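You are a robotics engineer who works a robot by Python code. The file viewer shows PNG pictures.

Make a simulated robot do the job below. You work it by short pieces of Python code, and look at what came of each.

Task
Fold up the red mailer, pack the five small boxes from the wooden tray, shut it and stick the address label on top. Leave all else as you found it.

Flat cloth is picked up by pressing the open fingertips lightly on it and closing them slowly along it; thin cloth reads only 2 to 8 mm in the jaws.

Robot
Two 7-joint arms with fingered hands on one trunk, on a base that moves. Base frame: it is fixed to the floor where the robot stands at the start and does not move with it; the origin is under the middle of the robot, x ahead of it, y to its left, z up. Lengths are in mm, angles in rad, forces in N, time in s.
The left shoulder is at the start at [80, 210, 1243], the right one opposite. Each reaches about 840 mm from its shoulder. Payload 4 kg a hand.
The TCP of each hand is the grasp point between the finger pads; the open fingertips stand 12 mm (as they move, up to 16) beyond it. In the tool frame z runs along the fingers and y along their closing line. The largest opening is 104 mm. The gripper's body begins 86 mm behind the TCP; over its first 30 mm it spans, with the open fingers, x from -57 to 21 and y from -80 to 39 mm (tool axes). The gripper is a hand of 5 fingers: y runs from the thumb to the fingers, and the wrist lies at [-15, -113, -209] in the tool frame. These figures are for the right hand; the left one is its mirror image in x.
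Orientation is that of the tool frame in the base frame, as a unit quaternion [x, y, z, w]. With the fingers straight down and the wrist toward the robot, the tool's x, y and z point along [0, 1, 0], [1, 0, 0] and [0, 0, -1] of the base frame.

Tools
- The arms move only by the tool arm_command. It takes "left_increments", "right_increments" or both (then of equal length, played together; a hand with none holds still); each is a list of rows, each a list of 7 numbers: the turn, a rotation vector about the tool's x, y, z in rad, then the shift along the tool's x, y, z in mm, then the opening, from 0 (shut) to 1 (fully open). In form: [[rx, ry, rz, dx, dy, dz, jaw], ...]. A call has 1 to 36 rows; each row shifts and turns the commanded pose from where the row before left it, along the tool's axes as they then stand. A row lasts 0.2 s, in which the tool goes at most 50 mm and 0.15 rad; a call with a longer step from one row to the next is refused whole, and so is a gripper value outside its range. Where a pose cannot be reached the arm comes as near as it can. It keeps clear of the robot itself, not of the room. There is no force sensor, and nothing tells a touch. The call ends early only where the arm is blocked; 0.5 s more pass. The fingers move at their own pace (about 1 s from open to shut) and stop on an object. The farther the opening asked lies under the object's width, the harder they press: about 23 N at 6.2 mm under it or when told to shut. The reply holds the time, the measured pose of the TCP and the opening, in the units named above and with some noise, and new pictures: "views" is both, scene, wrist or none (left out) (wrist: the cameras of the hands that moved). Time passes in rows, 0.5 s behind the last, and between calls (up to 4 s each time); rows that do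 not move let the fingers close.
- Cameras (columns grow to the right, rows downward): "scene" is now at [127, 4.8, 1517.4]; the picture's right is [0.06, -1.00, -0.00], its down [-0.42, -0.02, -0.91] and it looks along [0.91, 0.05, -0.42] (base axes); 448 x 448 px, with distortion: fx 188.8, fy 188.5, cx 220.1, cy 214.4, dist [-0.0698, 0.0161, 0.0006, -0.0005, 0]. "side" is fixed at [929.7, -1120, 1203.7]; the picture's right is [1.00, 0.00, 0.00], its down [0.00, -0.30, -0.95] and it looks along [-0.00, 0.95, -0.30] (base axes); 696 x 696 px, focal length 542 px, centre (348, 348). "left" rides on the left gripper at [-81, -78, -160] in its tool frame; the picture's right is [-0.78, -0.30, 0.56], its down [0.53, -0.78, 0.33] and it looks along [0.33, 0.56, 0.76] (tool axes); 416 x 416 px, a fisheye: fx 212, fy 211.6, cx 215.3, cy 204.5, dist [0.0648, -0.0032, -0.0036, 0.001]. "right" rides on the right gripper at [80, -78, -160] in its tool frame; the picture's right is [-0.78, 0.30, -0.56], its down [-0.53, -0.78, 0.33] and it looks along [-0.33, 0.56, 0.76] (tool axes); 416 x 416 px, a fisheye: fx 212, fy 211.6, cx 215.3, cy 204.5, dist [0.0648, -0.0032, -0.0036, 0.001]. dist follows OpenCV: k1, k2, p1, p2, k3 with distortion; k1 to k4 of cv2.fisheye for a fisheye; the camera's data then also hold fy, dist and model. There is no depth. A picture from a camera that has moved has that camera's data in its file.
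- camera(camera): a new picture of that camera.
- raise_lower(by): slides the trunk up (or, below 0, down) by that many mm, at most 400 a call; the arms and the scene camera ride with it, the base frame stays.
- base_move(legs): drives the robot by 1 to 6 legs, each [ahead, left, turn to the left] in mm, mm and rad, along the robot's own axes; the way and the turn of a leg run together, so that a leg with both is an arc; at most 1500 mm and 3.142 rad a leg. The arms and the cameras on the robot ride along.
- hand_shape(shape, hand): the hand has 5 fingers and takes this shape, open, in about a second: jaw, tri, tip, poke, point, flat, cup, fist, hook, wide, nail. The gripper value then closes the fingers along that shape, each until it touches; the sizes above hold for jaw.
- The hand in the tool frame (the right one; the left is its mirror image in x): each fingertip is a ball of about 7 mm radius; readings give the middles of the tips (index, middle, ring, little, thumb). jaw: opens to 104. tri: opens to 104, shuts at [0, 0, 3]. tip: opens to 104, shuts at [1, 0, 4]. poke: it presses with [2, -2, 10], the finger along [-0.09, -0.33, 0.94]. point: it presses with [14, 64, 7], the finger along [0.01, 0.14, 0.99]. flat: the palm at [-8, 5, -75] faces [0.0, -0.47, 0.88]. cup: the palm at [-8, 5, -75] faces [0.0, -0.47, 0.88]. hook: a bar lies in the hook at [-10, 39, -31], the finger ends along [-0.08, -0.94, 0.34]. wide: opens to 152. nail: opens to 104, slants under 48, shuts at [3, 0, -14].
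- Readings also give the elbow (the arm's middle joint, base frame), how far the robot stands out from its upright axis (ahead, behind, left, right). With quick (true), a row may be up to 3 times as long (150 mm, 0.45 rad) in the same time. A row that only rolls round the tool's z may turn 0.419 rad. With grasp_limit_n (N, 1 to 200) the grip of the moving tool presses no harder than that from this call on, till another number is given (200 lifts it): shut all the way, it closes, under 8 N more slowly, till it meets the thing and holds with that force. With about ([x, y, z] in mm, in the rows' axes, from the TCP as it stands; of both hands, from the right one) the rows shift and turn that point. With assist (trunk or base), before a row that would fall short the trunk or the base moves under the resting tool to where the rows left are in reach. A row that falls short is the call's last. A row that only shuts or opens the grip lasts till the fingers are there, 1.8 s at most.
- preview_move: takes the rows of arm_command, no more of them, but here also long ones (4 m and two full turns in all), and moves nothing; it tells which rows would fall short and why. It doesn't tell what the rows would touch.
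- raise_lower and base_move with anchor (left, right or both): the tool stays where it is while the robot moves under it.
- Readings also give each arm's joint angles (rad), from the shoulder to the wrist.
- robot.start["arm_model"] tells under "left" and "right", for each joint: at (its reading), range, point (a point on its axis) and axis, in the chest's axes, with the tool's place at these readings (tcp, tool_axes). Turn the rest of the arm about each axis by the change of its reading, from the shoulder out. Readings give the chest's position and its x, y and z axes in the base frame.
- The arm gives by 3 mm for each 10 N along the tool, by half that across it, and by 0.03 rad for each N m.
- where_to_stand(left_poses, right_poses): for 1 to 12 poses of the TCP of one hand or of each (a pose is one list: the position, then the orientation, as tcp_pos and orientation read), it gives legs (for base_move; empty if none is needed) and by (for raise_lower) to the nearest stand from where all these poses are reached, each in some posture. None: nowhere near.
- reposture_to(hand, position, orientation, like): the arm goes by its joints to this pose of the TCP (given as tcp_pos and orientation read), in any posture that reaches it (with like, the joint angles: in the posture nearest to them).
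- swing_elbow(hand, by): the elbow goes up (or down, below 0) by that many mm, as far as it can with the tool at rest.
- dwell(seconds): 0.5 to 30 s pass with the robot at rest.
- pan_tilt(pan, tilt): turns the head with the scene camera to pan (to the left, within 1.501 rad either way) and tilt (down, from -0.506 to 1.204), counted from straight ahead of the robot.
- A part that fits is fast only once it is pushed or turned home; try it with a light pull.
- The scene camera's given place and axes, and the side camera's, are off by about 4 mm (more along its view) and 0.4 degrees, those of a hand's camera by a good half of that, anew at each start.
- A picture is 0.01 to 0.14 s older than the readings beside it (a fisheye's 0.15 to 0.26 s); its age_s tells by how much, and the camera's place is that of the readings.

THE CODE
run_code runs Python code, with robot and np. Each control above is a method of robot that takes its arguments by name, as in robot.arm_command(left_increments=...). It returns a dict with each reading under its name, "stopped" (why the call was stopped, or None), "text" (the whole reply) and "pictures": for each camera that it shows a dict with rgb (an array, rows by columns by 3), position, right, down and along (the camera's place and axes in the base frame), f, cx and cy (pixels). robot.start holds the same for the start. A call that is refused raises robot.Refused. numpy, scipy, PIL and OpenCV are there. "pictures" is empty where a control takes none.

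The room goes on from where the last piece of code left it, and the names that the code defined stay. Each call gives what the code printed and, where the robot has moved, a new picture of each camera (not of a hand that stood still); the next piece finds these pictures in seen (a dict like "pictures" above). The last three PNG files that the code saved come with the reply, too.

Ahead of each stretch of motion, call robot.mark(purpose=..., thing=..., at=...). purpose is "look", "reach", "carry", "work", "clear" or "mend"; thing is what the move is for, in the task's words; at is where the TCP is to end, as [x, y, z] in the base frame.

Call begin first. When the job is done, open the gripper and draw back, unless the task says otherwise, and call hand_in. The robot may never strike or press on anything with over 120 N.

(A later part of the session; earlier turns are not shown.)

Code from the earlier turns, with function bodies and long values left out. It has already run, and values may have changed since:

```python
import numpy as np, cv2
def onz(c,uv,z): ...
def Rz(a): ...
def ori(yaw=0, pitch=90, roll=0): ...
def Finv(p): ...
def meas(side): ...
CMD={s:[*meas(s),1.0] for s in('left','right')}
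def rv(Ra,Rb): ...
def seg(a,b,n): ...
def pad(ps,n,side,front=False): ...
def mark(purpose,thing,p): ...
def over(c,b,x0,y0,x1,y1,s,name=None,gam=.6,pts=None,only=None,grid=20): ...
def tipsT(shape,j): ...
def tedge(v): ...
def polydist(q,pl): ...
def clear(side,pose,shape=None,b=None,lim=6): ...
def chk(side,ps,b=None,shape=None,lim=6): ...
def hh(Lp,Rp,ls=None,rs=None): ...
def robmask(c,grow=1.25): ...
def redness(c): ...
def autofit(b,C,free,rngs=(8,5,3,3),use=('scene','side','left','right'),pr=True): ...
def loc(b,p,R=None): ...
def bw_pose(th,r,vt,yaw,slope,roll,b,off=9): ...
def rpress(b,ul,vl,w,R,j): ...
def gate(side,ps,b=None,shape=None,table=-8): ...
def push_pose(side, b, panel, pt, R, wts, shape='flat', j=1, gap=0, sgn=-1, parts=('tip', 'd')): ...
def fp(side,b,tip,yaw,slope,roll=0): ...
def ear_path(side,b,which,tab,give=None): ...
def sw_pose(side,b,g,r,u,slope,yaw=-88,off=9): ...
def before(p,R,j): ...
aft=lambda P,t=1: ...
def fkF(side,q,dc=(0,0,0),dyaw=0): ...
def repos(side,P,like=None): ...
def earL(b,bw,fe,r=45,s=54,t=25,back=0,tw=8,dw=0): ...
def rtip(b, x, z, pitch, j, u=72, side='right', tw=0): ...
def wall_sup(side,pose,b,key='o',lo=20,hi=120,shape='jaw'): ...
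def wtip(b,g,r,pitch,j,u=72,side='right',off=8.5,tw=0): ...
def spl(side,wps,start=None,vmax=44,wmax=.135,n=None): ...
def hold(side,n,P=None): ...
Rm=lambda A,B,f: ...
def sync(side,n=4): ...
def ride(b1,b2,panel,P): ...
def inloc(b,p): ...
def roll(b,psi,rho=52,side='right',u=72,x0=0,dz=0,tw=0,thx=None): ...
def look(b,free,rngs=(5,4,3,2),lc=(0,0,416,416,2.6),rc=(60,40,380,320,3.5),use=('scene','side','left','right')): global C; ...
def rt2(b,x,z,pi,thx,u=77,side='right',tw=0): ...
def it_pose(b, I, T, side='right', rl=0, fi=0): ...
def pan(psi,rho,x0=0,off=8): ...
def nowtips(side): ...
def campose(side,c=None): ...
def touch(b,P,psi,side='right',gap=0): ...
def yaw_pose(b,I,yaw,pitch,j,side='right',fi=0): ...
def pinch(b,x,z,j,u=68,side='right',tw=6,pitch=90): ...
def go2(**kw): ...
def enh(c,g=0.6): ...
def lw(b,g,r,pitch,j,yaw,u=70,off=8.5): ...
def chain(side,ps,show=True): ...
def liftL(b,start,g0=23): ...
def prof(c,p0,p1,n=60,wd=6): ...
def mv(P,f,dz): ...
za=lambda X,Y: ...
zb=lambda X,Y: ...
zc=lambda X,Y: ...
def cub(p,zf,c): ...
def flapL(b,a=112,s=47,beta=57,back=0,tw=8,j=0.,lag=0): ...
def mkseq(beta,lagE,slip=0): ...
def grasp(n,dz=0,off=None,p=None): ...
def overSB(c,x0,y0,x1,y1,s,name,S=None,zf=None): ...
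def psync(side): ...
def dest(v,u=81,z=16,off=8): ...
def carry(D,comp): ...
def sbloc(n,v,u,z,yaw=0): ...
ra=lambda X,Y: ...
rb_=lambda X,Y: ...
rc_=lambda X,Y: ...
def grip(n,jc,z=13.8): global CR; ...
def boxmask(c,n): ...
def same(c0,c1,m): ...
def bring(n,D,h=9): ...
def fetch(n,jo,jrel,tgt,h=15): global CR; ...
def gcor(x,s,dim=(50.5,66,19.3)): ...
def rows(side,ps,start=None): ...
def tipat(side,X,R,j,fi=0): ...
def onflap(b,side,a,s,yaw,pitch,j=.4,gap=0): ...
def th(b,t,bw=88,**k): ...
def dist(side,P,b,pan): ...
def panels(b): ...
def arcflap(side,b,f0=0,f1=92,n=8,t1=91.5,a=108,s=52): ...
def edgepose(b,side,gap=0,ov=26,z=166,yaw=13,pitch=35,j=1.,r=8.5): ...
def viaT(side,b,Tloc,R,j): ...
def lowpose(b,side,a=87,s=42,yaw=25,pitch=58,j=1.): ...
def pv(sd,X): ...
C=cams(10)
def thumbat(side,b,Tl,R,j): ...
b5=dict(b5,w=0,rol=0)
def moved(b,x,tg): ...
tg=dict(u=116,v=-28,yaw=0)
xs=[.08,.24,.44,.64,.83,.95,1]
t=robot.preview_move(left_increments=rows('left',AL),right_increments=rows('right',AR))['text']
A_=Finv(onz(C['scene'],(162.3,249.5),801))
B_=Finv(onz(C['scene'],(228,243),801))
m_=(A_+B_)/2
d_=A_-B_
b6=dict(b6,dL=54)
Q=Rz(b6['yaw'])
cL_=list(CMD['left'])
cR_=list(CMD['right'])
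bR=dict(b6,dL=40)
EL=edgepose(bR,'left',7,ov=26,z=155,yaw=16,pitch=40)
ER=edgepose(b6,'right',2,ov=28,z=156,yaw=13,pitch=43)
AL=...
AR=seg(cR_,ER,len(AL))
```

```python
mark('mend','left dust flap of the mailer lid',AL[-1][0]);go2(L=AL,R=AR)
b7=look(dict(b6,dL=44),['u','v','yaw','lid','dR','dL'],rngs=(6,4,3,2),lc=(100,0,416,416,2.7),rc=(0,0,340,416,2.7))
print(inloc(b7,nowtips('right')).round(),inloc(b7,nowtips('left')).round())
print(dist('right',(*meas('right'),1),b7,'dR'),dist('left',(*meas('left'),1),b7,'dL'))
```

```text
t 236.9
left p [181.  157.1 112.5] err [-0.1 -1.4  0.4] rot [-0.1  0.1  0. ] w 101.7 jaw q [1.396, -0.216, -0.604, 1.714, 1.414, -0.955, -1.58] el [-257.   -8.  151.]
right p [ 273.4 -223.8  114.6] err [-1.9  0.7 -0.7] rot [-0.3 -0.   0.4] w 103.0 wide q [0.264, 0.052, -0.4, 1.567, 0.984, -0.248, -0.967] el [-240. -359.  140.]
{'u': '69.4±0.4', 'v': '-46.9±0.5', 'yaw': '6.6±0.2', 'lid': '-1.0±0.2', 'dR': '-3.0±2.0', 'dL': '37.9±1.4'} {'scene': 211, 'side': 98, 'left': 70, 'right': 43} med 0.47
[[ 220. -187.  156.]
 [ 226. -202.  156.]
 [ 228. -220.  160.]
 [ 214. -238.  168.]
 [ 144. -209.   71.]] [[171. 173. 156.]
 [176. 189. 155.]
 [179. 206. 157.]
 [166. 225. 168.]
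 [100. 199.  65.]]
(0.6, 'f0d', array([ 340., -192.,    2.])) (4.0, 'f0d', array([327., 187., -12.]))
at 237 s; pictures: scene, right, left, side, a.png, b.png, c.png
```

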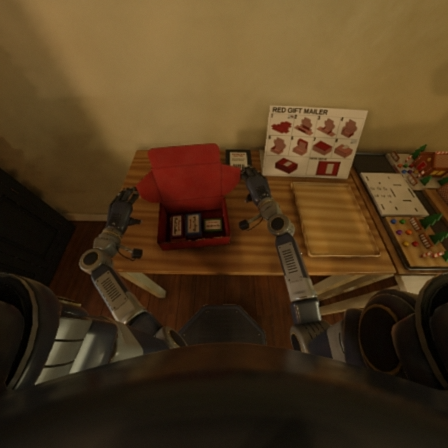

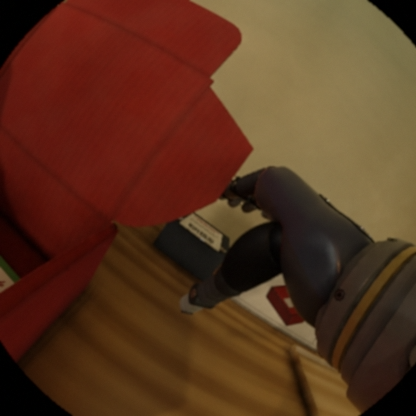

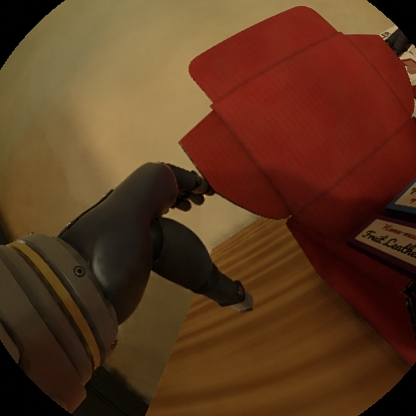

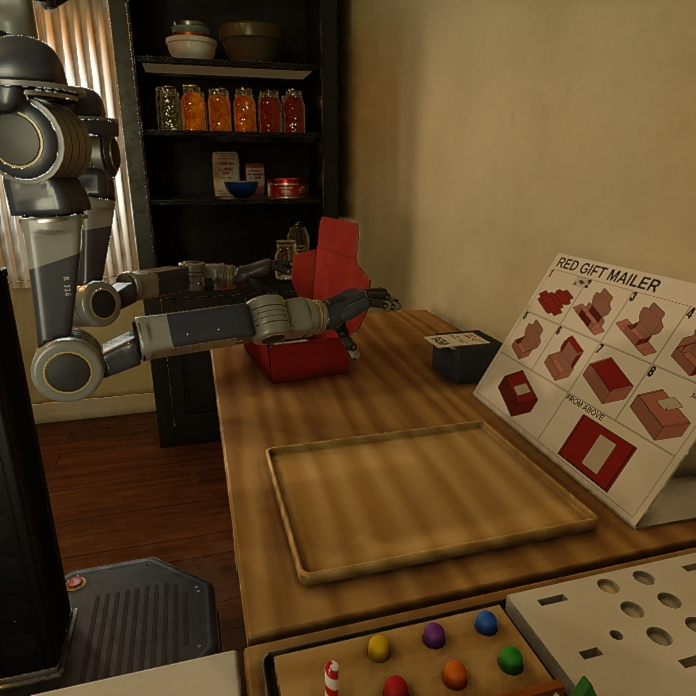

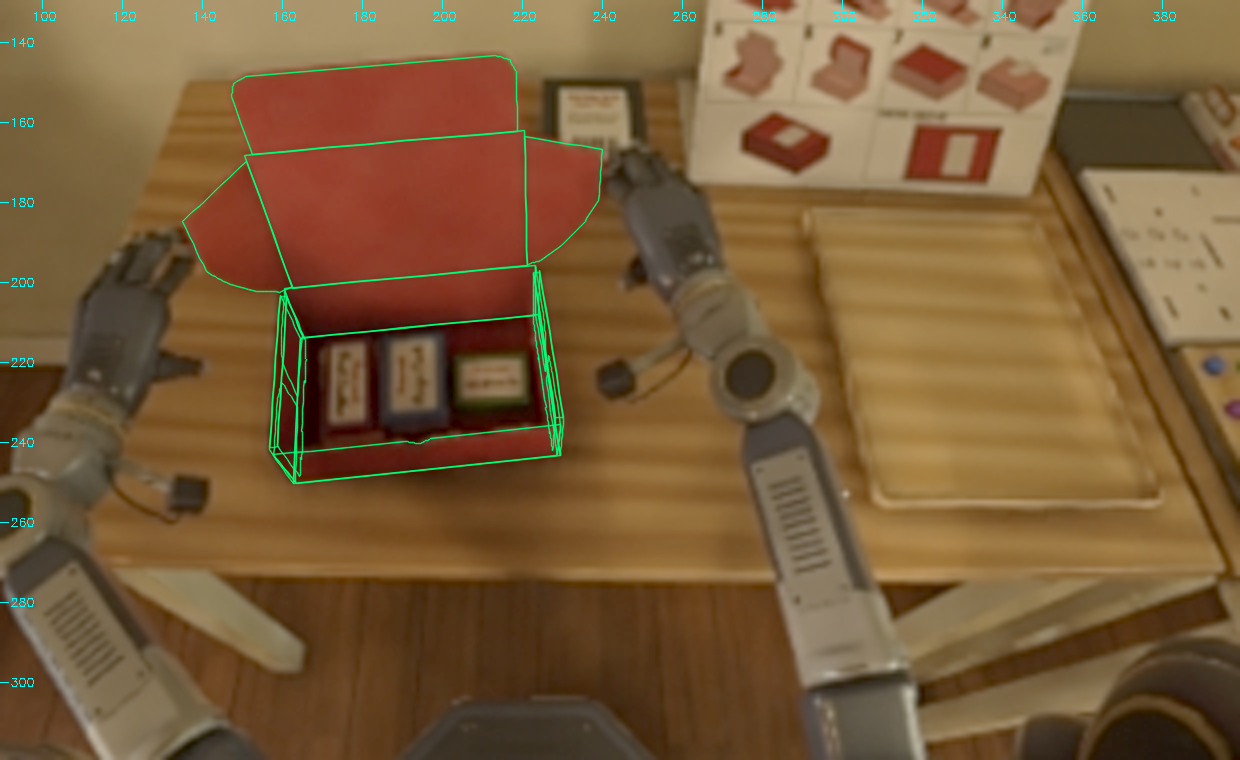

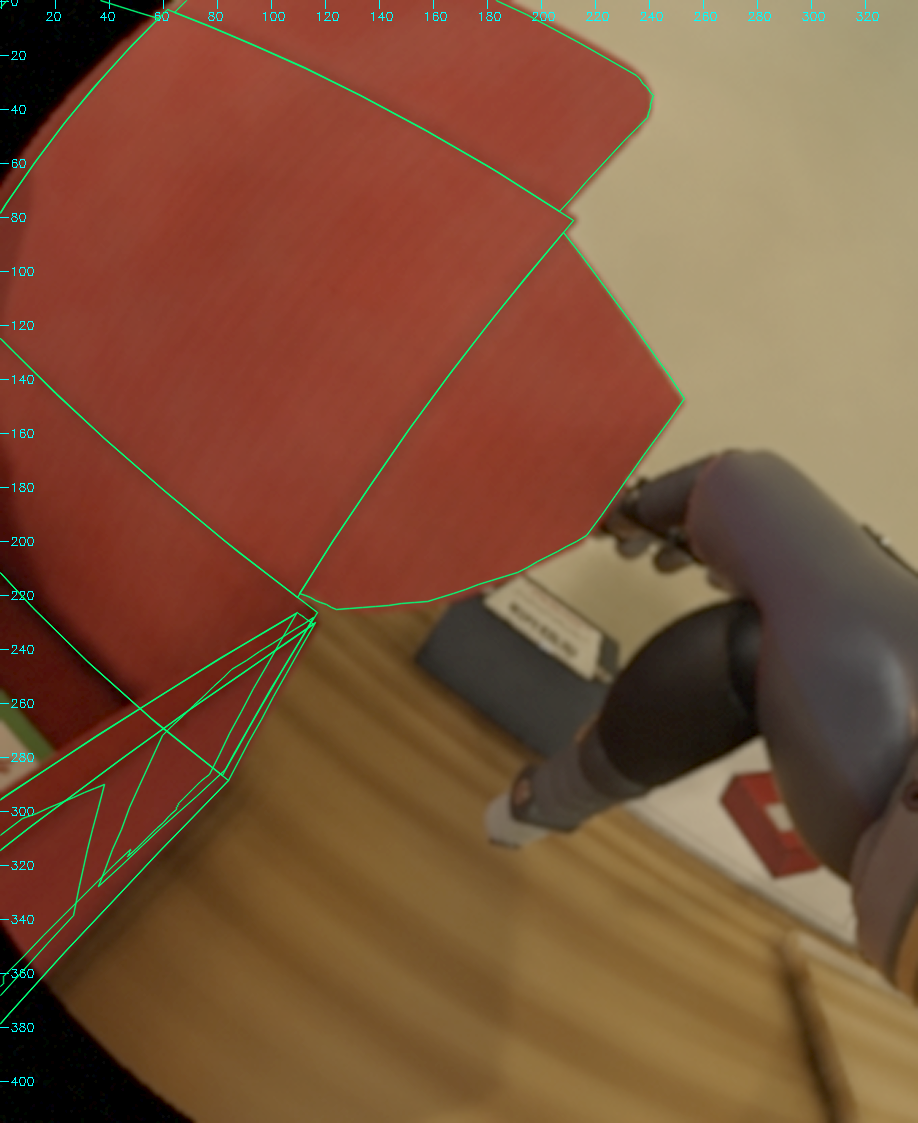

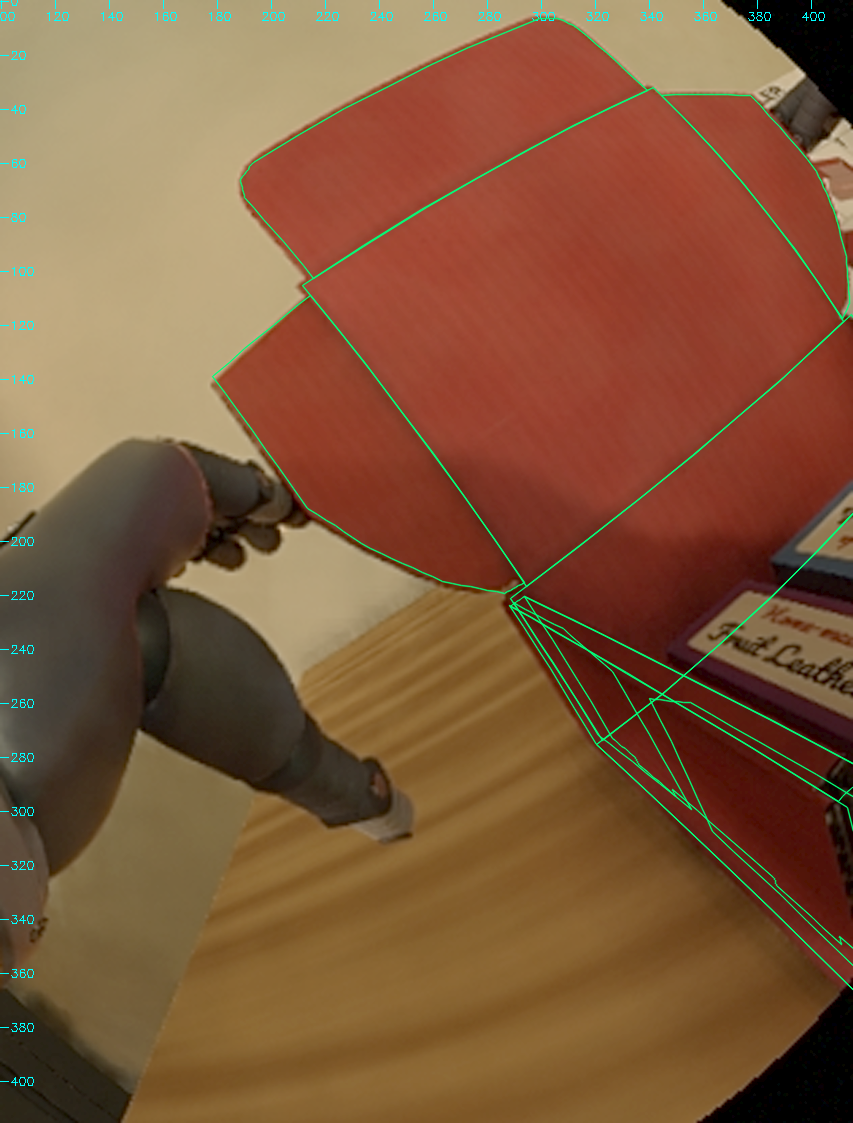

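```python
psync('left');psync('right');Q=Rz(b7['yaw']);cL_=list(CMD['left']);cR_=list(CMD['right'])
def sh(P,d): return (P[0]+Q@np.array(d,float),P[1],P[2])
AL=[];bsL=[]
for x,f in zip(np.linspace(0,1,6),(38,49,60,71,82,90)):
    bb=dict(b7,dL=f,lid=-1+2*x);AL.append(sh(edgepose(bb,'left',0,ov=27-2*x,z=155,yaw=16-9.5*x,pitch=40),(0,-3*x,0)));bsL.append(bb)
print(inloc(b7,AL[-1][0]+tipsT('jaw',1)*[-1,1,1]@AL[-1][1].T).round(1),clear('left',sh(AL[-1],(0,3,0)),'jaw',bsL[-1],5))
AR=hold('right',len(AL))
for x,f in zip((.25,.5,.75,1),(4,13,24,36)):
    bb=dict(b7,dR=f,dL=90,lid=1+2*x);AR.append(sh(edgepose(bb,'right',0,ov=34-3*x,z=156,yaw=13,pitch=43),(0,0,0)))
print([inloc(b7,a[0]).round().tolist() for a in AR[5:]])
t=robot.preview_move(left_increments=rows('left',pad(AL,len(AR),'left')),right_increments=rows('right',AR))['text'];print(t[:100]);assert 'every row' in t,t
mark('work','both dust flaps of the mailer lid',AR[-1][0]);go2(L=AL,R=AR)
b8=look(dict(b7,dL=90,dR=30,lid=3,v=b7['v']-3),['u','v','yaw','lid','dR','dL'],rngs=(8,6,4,3,2),lc=(100,0,416,416,2.7),rc=(0,0,340,416,2.7))
print(inloc(b8,nowtips('right')).round(),inloc(b8,nowtips('left')).round())
print(dist('right',(*meas('right'),1),b8,'dR'),dist('left',(*meas('left'),1),b8,'dL'))
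```

```text
[[137.2 120.  155. ]
 [140.5 136.7 155. ]
 [139.8 153.4 157.5]
 [125.  170.7 168. ]
 [ 61.9 134.6  65.1]] {'dL': ('f0tip', 1), 'oL': ('thd', 2), 'sL': ('thd', 2)}
[[182.0, -199.0, 115.0], [168.0, -198.0, 115.0], [156.0, -197.0, 115.0], [142.0, -193.0, 115.0], [128.0, -186.0, 115.0]]
every row is in reach
left fingertips at the last pose, as now bent (base frame): [[804.0, 167.0, 95
t 239.4
left p [149.7  96.3 112.3] err [-2.1  2.2  0.2] rot [-0.1 -0.1 -0.2] w 96.0 jaw q [1.365, -0.62, -0.553, 1.887, 1.384, -0.831, -1.817] el [-277. -114.  206.]
right p [ 216.6 -220.9  113.3] err [-1.3 -4.3 -2. ] rot [-0.4 -0.   0.7] w 105.3 wide q [0.265, -0.148, -0.375, 1.73, 1.038, -0.258, -1.091] el [-296. -342.  144.]
{'u': '62.7±0.2', 'v': '-45.0±0.4', 'yaw': '5.0±0.1', 'lid': '3.6±0.2', 'dR': '31.5±1.4', 'dL': '91.9±0.8'} {'scene': 186, 'side': 119, 'left': 66, 'right': 65} med 0.31
[[ 179. -170.  157.]
 [ 184. -186.  157.]
 [ 185. -203.  160.]
 [ 173. -222.  168.]
 [ 102. -195.   71.]] [[136. 122. 148.]
 [142. 138. 154.]
 [141. 155. 156.]
 [126. 172. 168.]
 [ 64. 135.  64.]]
(0.0, 'f0d', array([ 337., -189.,   -6.])) (2.3, 'f0tip', array([316., 149., -11.]))
at 240 s; pictures: scene, right, left, side, a.png, b.png, c.png
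```

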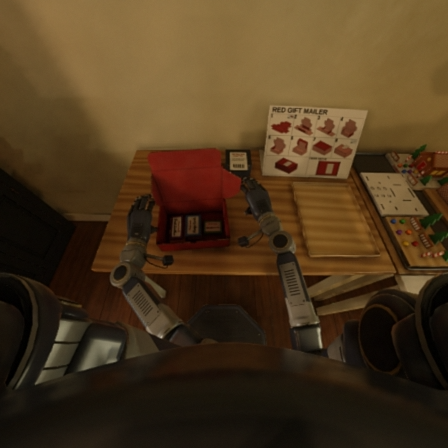

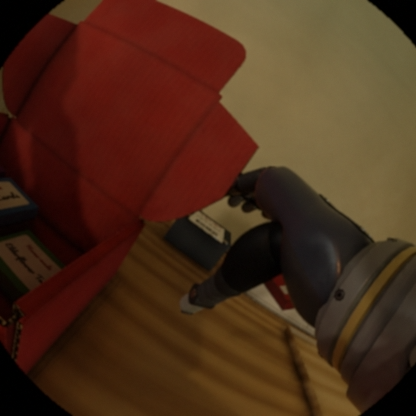

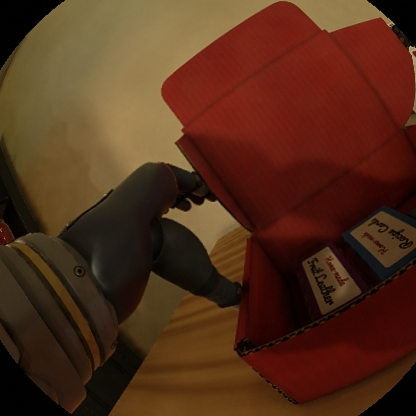

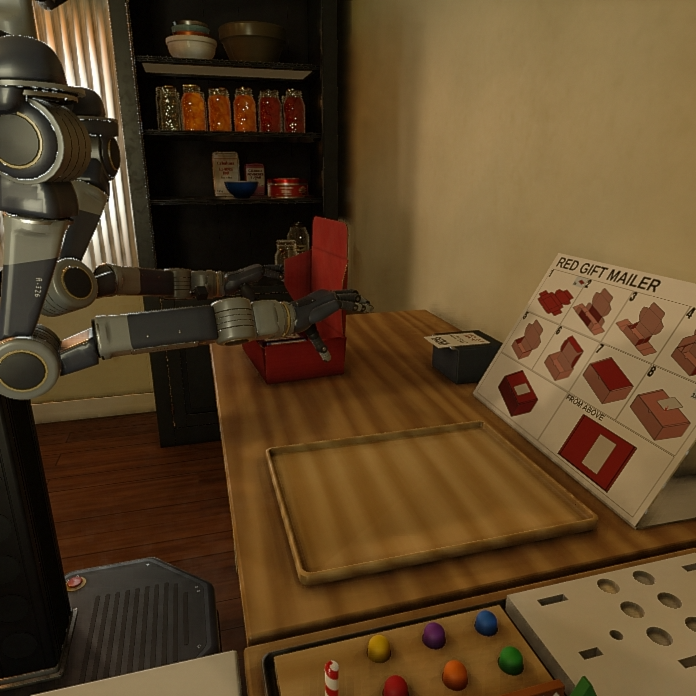

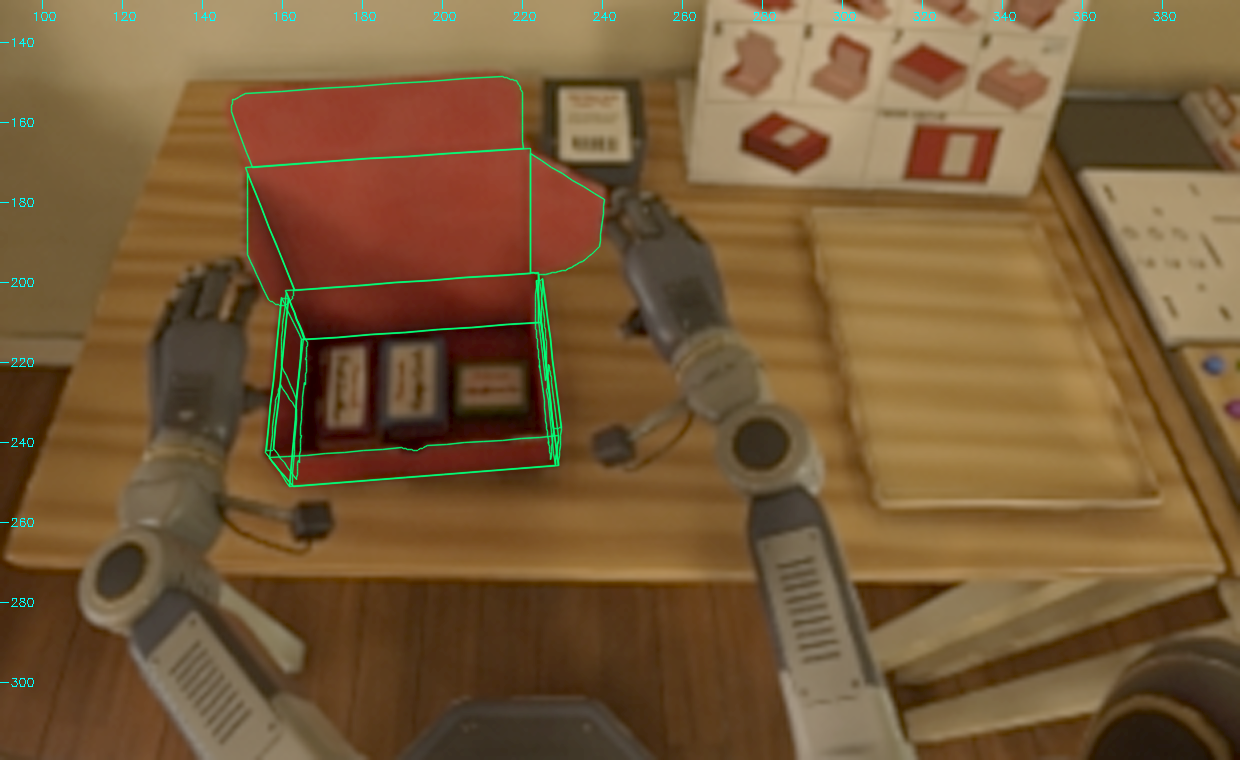

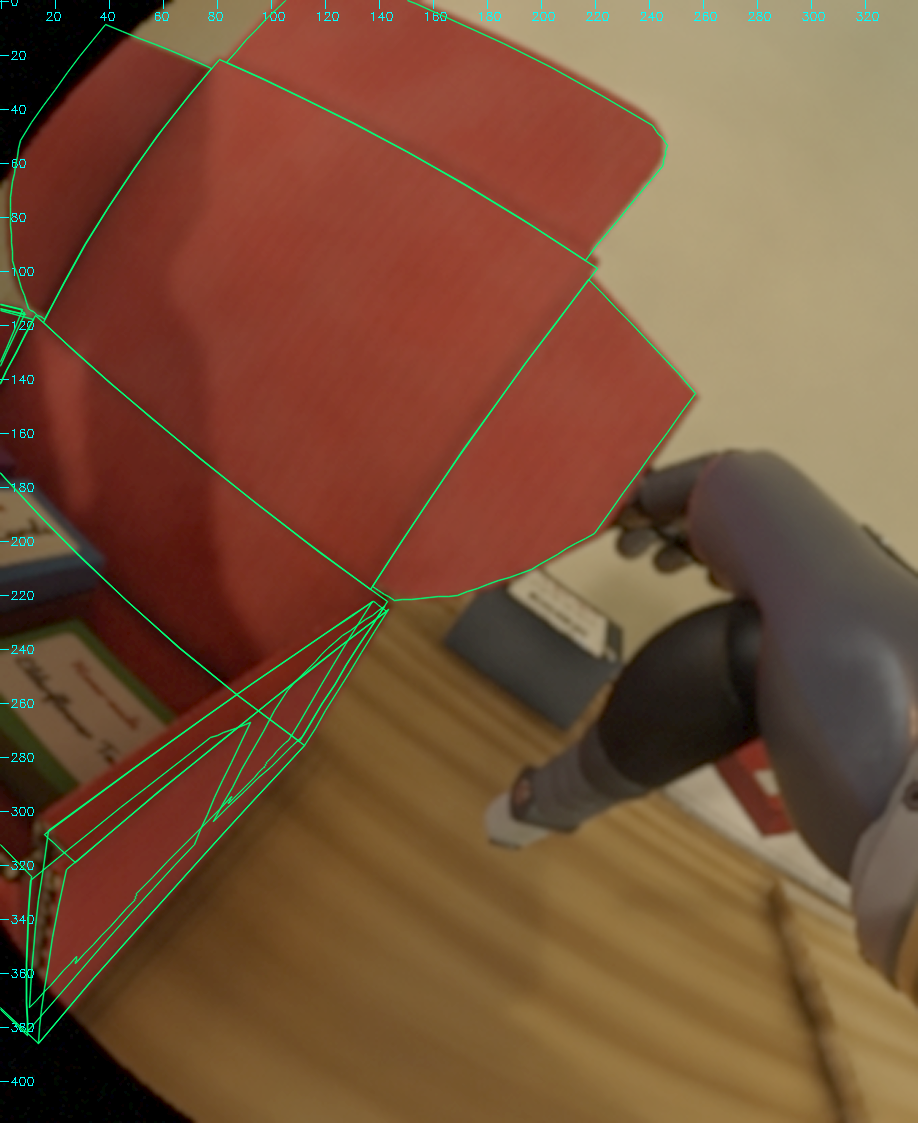

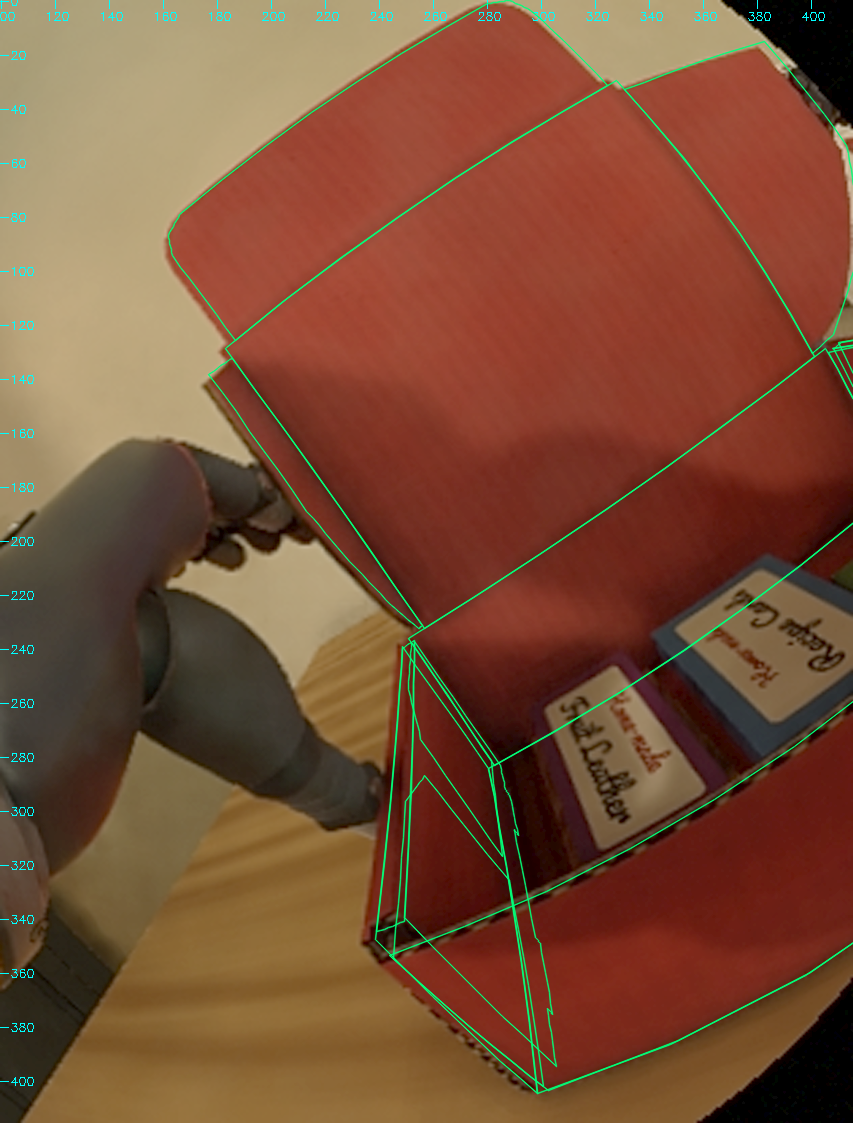

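```python
b8=dict(b8,dL=90)
cL_=list(CMD['left']);cR_=list(CMD['right'])
tg=dict(u=122,v=-36,yaw=2)
E0=edgepose(b8,'right',0,ov=41,z=157,yaw=14.6,pitch=43);off=inloc(b8,cR_[0])-inloc(b8,E0[0]);print(off.round(1),np.degrees(rv(E0[1],cR_[1])).round(1))
AL=[];AR=[]
for x,f in zip((.06,.2,.42,.66,.86,.97,1),(41,51,61,70,78,85,90)):
    bb=dict(moved(b8,x,tg),dR=f);y=(f-31.5)/58.5
    P=edgepose(bb,'right',0,ov=41-2*y,z=157,yaw=14.6-4*y,pitch=43);AR.append((P[0]+Rz(bb['yaw'])@(off*[1,1-.5*y,1]),P[1],1.));AL.append(ride(b8,bb,'base',cL_))
print(inloc(bb,AR[-1][0]+tipsT('jaw',1)@AR[-1][1].T).round(1),clear('right',AR[-1],'jaw',bb,5))
t=robot.preview_move(left_increments=rows('left',AL),right_increments=rows('right',AR))['text'];print(t[:100]);assert 'every row' in t,t
mark('work','right dust flap of the mailer lid',AR[-1][0]);go2(L=AL,R=AR)
b9=look(bb,['u','v','yaw','lid','dR','dL'],rngs=(8,6,4,3,2),lc=(100,0,416,416,2.7),rc=(0,0,340,416,2.7))
print(inloc(b9,nowtips('right')).round(),inloc(b9,nowtips('left')).round())
print(dist('right',(*meas('right'),1),b9,'dR'),dist('left',(*meas('left'),1),b9,'dL'))
```

```text
[-1.6  2.  -1. ] [ 0.   0.1 -0.1]
[[ 145.  -122.   156. ]
 [ 149.4 -138.5  156. ]
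 [ 150.1 -155.1  158.6]
 [ 137.2 -173.3  169.9]
 [  66.4 -142.8   70.2]] {'dR': ('f0tip', 0)}
every row is in reach
left fingertips at the last pose, as now bent (base frame): [[862.0, 187.0, 94
t 241.7
left p [217.6  99.1 111.7] err [-0.6  0.8 -0.4] rot [-0.2 -0.2 -0.2] w 102.9 jaw q [1.463, -0.374, -0.869, 1.731, 1.316, -0.653, -1.641] el [-260.  -49.  166.]
right p [ 234.4 -168.8  116.1] err [ 3.1 -0.9  0.8] rot [-0.3  0.2  0.5] w 101.5 wide q [1.155, -0.3, -1.318, 1.648, 0.304, -0.119, -0.59] el [-290. -276.  155.]
{'u': '109.9±0.3', 'v': '-39.2±0.3', 'yaw': '3.3±0.1', 'lid': '-2.3±0.2', 'dR': '88.2±0.9', 'dL': '92.2±0.7'} {'scene': 127, 'side': 142, 'left': 71, 'right': 78} med 0.46
[[ 150. -126.  150.]
 [ 158. -141.  157.]
 [ 158. -158.  160.]
 [ 144. -176.  169.]
 [  75. -143.   72.]] [[150. 121. 147.]
 [158. 138. 155.]
 [157. 155. 157.]
 [142. 171. 168.]
 [ 80. 134.  65.]]
(0.5, 'f0tip', array([ 317., -139.,   -9.])) (-0.0, 'f0tip', array([314., 141.,  -8.]))
at 242 s; pictures: scene, right, left, side, a.png, b.png, c.png
```

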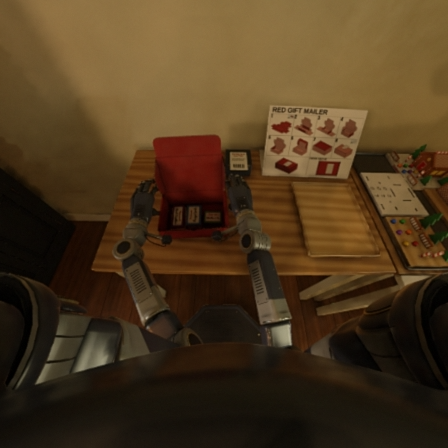

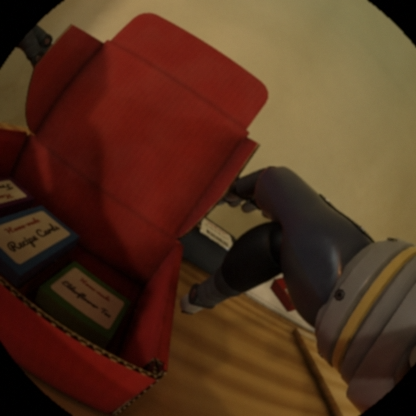

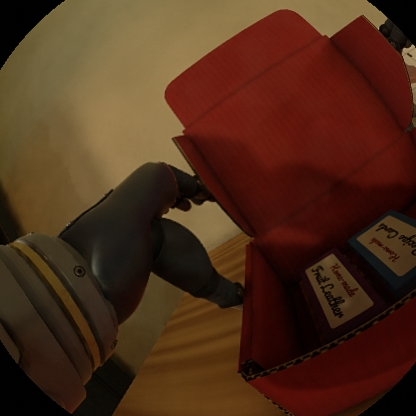

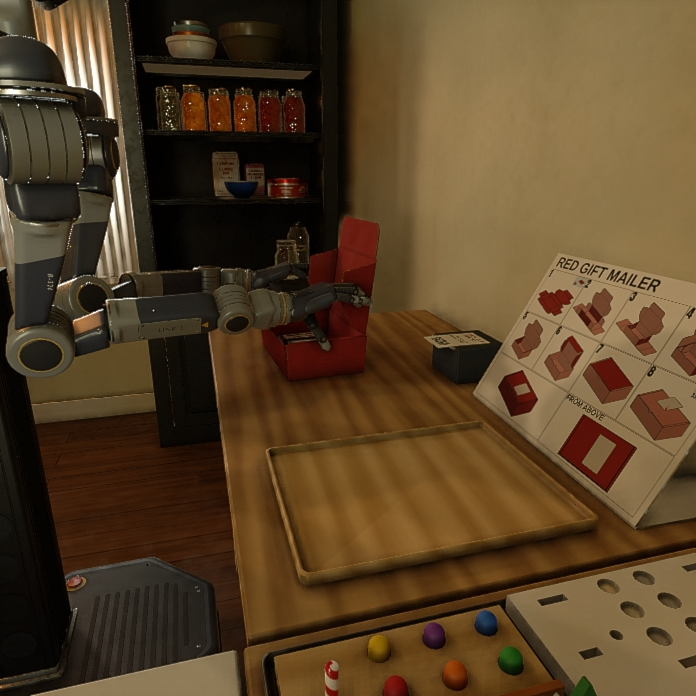

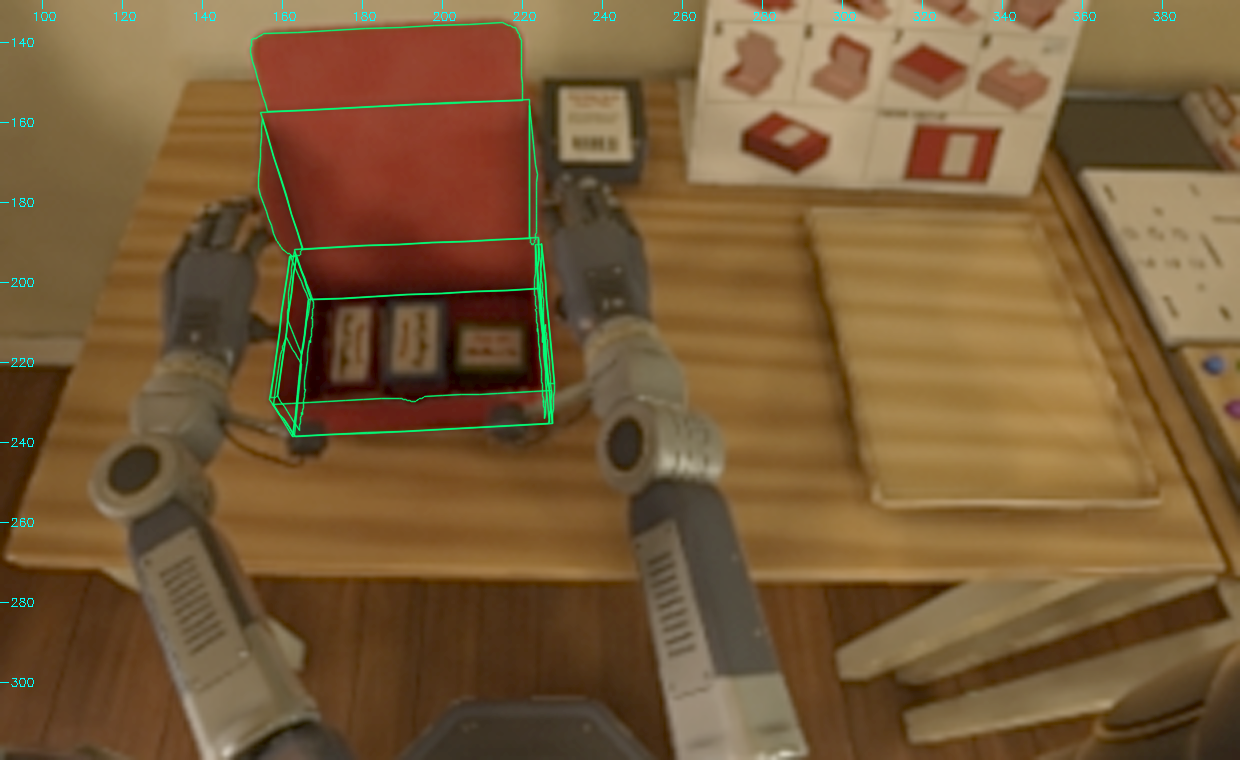

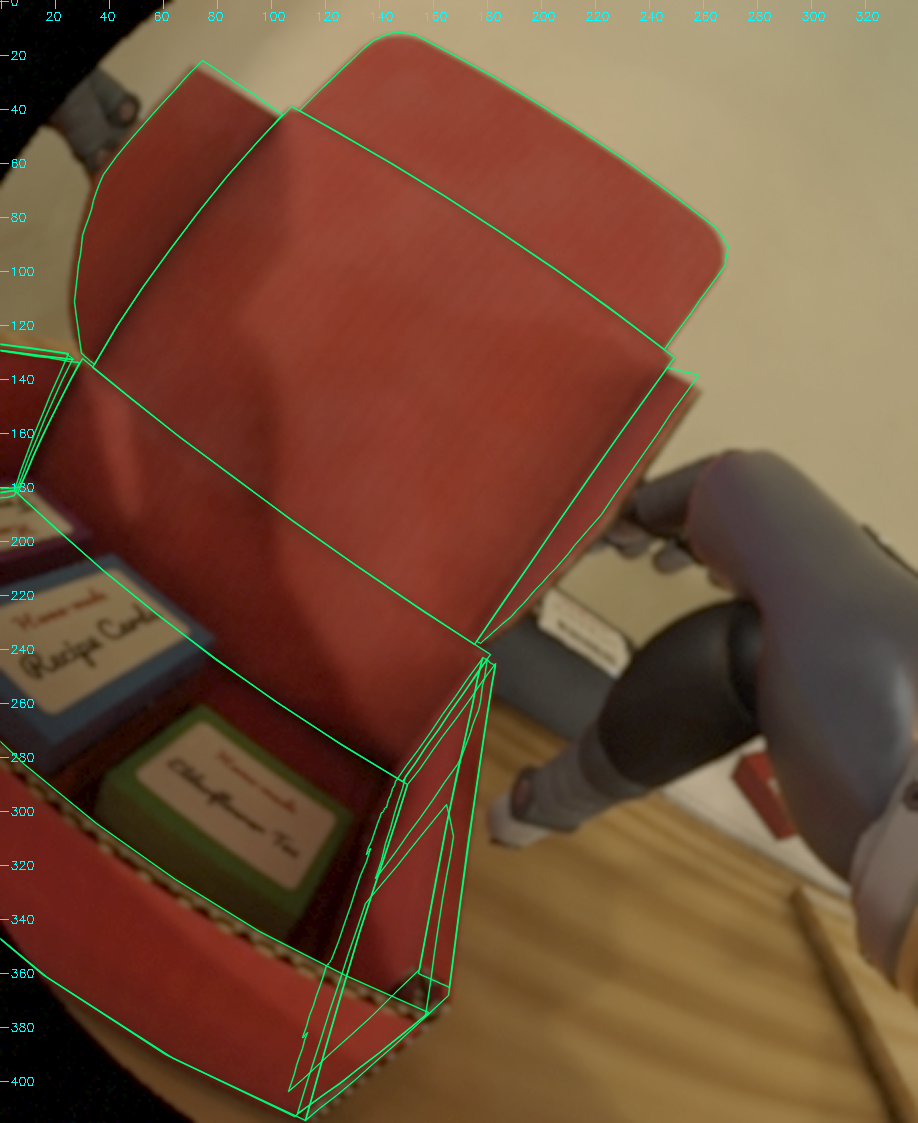

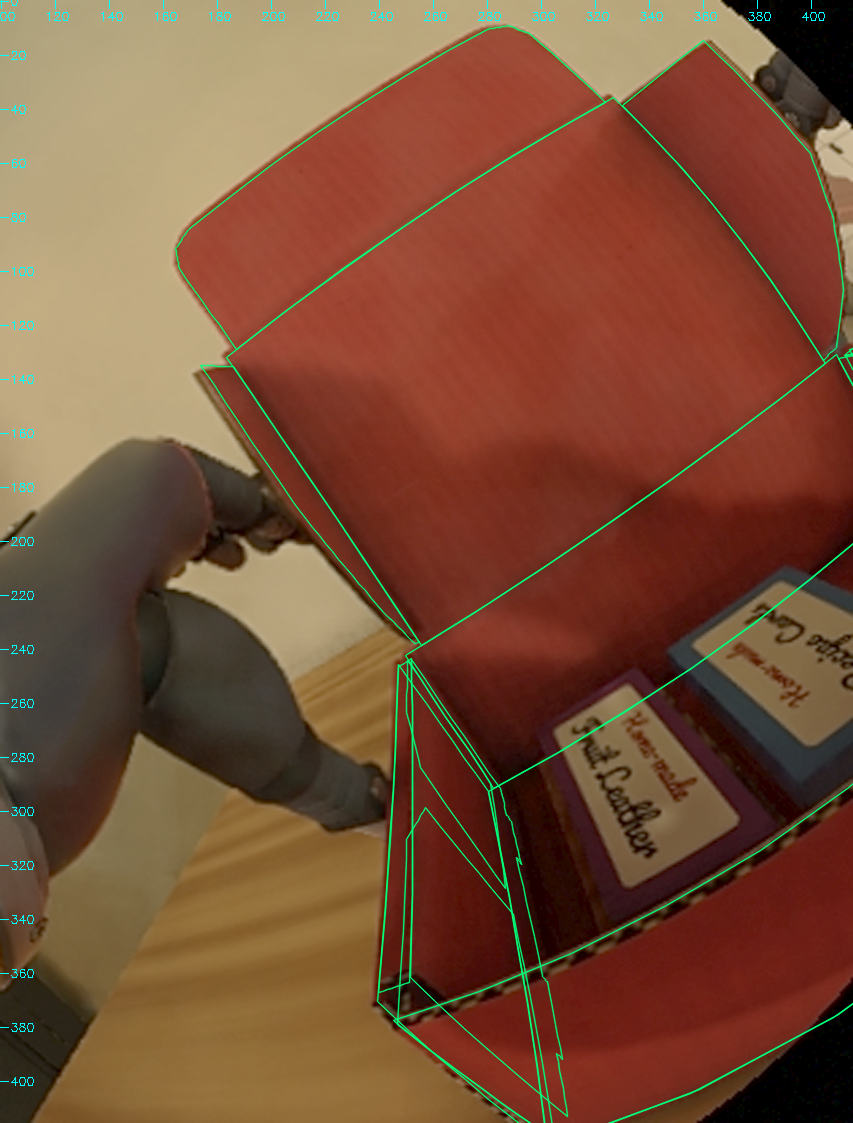

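```python
b9=dict(b9,dR=86,dL=91)
cL_=list(CMD['left']);cR_=list(CMD['right'])
def tipof(side,P,fi=0): return P[0]+P[1]@(tipsT('jaw',P[2])[fi]*[-1 if side=='left' else 1,1,1])
def inpan(b,pan,X): M=panels(b)[pan][0];return (X-M[:3,3])@M[:3,:3]
def onpan(b,pan,q): M=panels(b)[pan][0];return M[:3,:3]@np.asarray(q,float)+M[:3,3]
qL=inpan(b9,'lid',tipof('left',cL_));qR=inpan(b9,'lid',tipof('right',cR_));print(qL.round(1),qR.round(1))
def lower(b,t,t0=97.8,sq=2.5):
    x=(t0-t)/(t0-45);bw=84.5+3*min(1,x*4);bb=th(dict(b,dL=90,dR=90),t,bw=bw);Q=Rz(b['yaw'])
    yl=np.interp(t,[45,66,85,t0],[23,17,9,6.5]);yr=np.interp(t,[45,66,85,t0],[23,17,12,9.3]);pl=np.interp(t,[45,t0],[56,40]);pr_=np.interp(t,[45,t0],[56,43])
    k=min(1,x*6)
    return tipat('left',onpan(bb,'lid',qL),Q@ori(-yl,pl),1.),tipat('right',onpan(bb,'lid',qR+[0,sq*k,0]),Q@ori(yr,pr_),1.),bb
S1=[lower(b9,t) for t in(93,85,76,67,58,50,44)]
for l,r_,bb in S1: print(round(180-bb['bw']-bb['lid']),l[0].round(),r_[0].round(),clear('left',l,'jaw',bb,5),clear('right',r_,'jaw',bb,5),dist('left',l,bb,'dL')[:2])
print(pv('left',[s[0] for s in S1]),pv('right',[s[1] for s in S1]))
```

```text
[314.3 120.9  26. ] [ 315.2 -122.7   26.6]
93 [210.  99. 112.] [ 223. -168.  115.] {'dL': ('f0tip', -2), 'oL': ('thd', 1), 'sL': ('thd', 1)} {'dR': ('f0tip', -1)} (-2.1, 'f0tip')
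85 [195.  99. 110.] [ 209. -169.  112.] {'dL': ('f0tip', -2), 'oL': ('thd', 4), 'sL': ('thd', 4)} {'dR': ('f0tip', -2)} (-2.1, 'f0tip')
76 [183. 102. 106.] [ 198. -172.  108.] {'dL': ('f0tip', -2)} {'dR': ('f0tip', -2)} (-2.1, 'f0tip')
67 [173. 104. 101.] [ 187. -175.  102.] {'dL': ('f0tip', -2)} {'dR': ('f0tip', -2)} (-2.1, 'f0tip')
58 [164. 106.  94.] [ 179. -177.   95.] {'dL': ('f0tip', -2)} {'dR': ('f0tip', -2)} (-2.1, 'f0tip')
50 [157. 108.  87.] [ 172. -180.   87.] {'dL': ('f0tip', -2)} {'dR': ('f0tip', -2)} (-2.1, 'f0tip')
44 [153. 109.  81.] [ 169. -181.   81.] {'dL': ('f0tip', -2)} {'dR': ('f0tip', -2)} (-2.1, 'f0tip')
every row is in reach every row is in reach
at 242 s; pictures: scene, side
```

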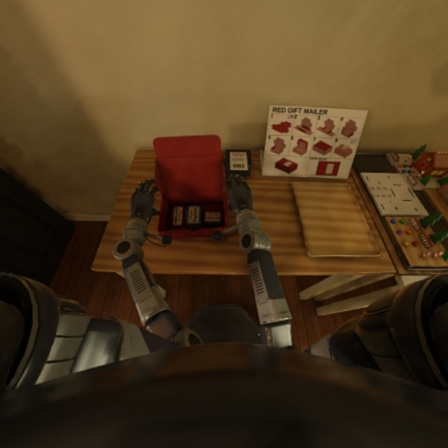

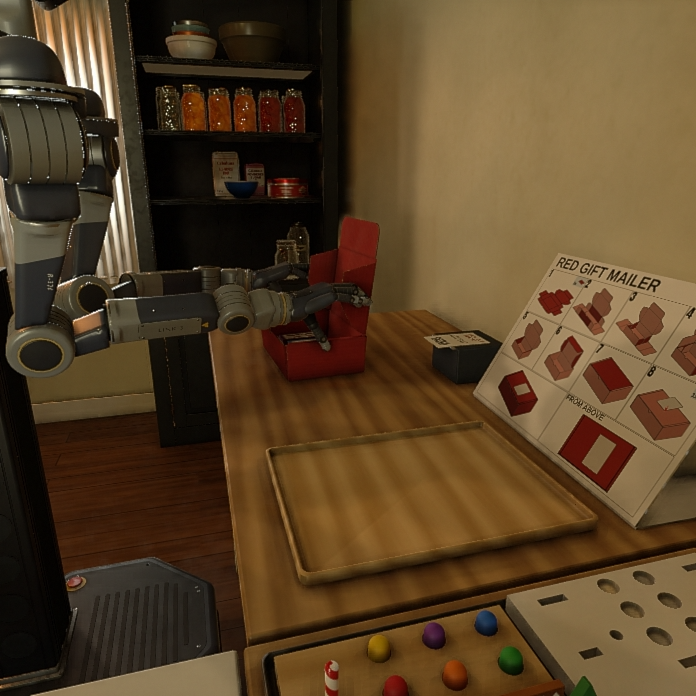

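```python
AL=[s[0] for s in S1[:4]];AR=[s[1] for s in S1[:4]]
mark('work','mailer lid with its dust flaps',AR[-1][0]);go2(L=AL,R=AR)
b10=look(dict(S1[3][2],lid=S1[3][2]['lid']-5),['u','v','yaw','lid','dR','dL'],rngs=(10,6,4,3,2),lc=(100,0,416,416,2.7),rc=(0,0,340,416,2.7))
print(inloc(b10,nowtips('right')).round(),inloc(b10,nowtips('left')).round())
over(C['side'],b10,230,200,400,400,5.5,'a.png')
```

```text
t 243.0
left p [171.9 105.1  99.4] err [-1.1  0.7 -1.2] rot [-0.1 -0.  -0.6] w 104.2 jaw q [1.4, -0.309, -0.693, 1.833, 1.105, -0.981, -1.396] el [-264.  -33.  160.]
right p [ 188.2 -174.1  101.1] err [ 0.9  0.5 -1.1] rot [-0.5  0.3  0.5] w 102.1 wide q [0.738, -0.283, -0.899, 1.801, 0.435, -0.349, -0.663] el [-315. -301.  155.]
{'u': '96.5±0.3', 'v': '-38.3±0.3', 'yaw': '2.2±0.1', 'lid': '9.1±0.2', 'dR': '89.6±1.0', 'dL': '90.8±0.6'} {'scene': 196, 'side': 147, 'left': 128, 'right': 132} med 0.45
[[ 123. -124.  131.]
 [ 135. -137.  138.]
 [ 138. -154.  141.]
 [ 129. -173.  152.]
 [  43. -154.   64.]] [[126. 122. 140.]
 [130. 138. 136.]
 [132. 155. 138.]
 [123. 173. 152.]
 [ 40. 151.  60.]]
at 243 s; pictures: scene, right, left, side, b.png, c.png, a.png
```

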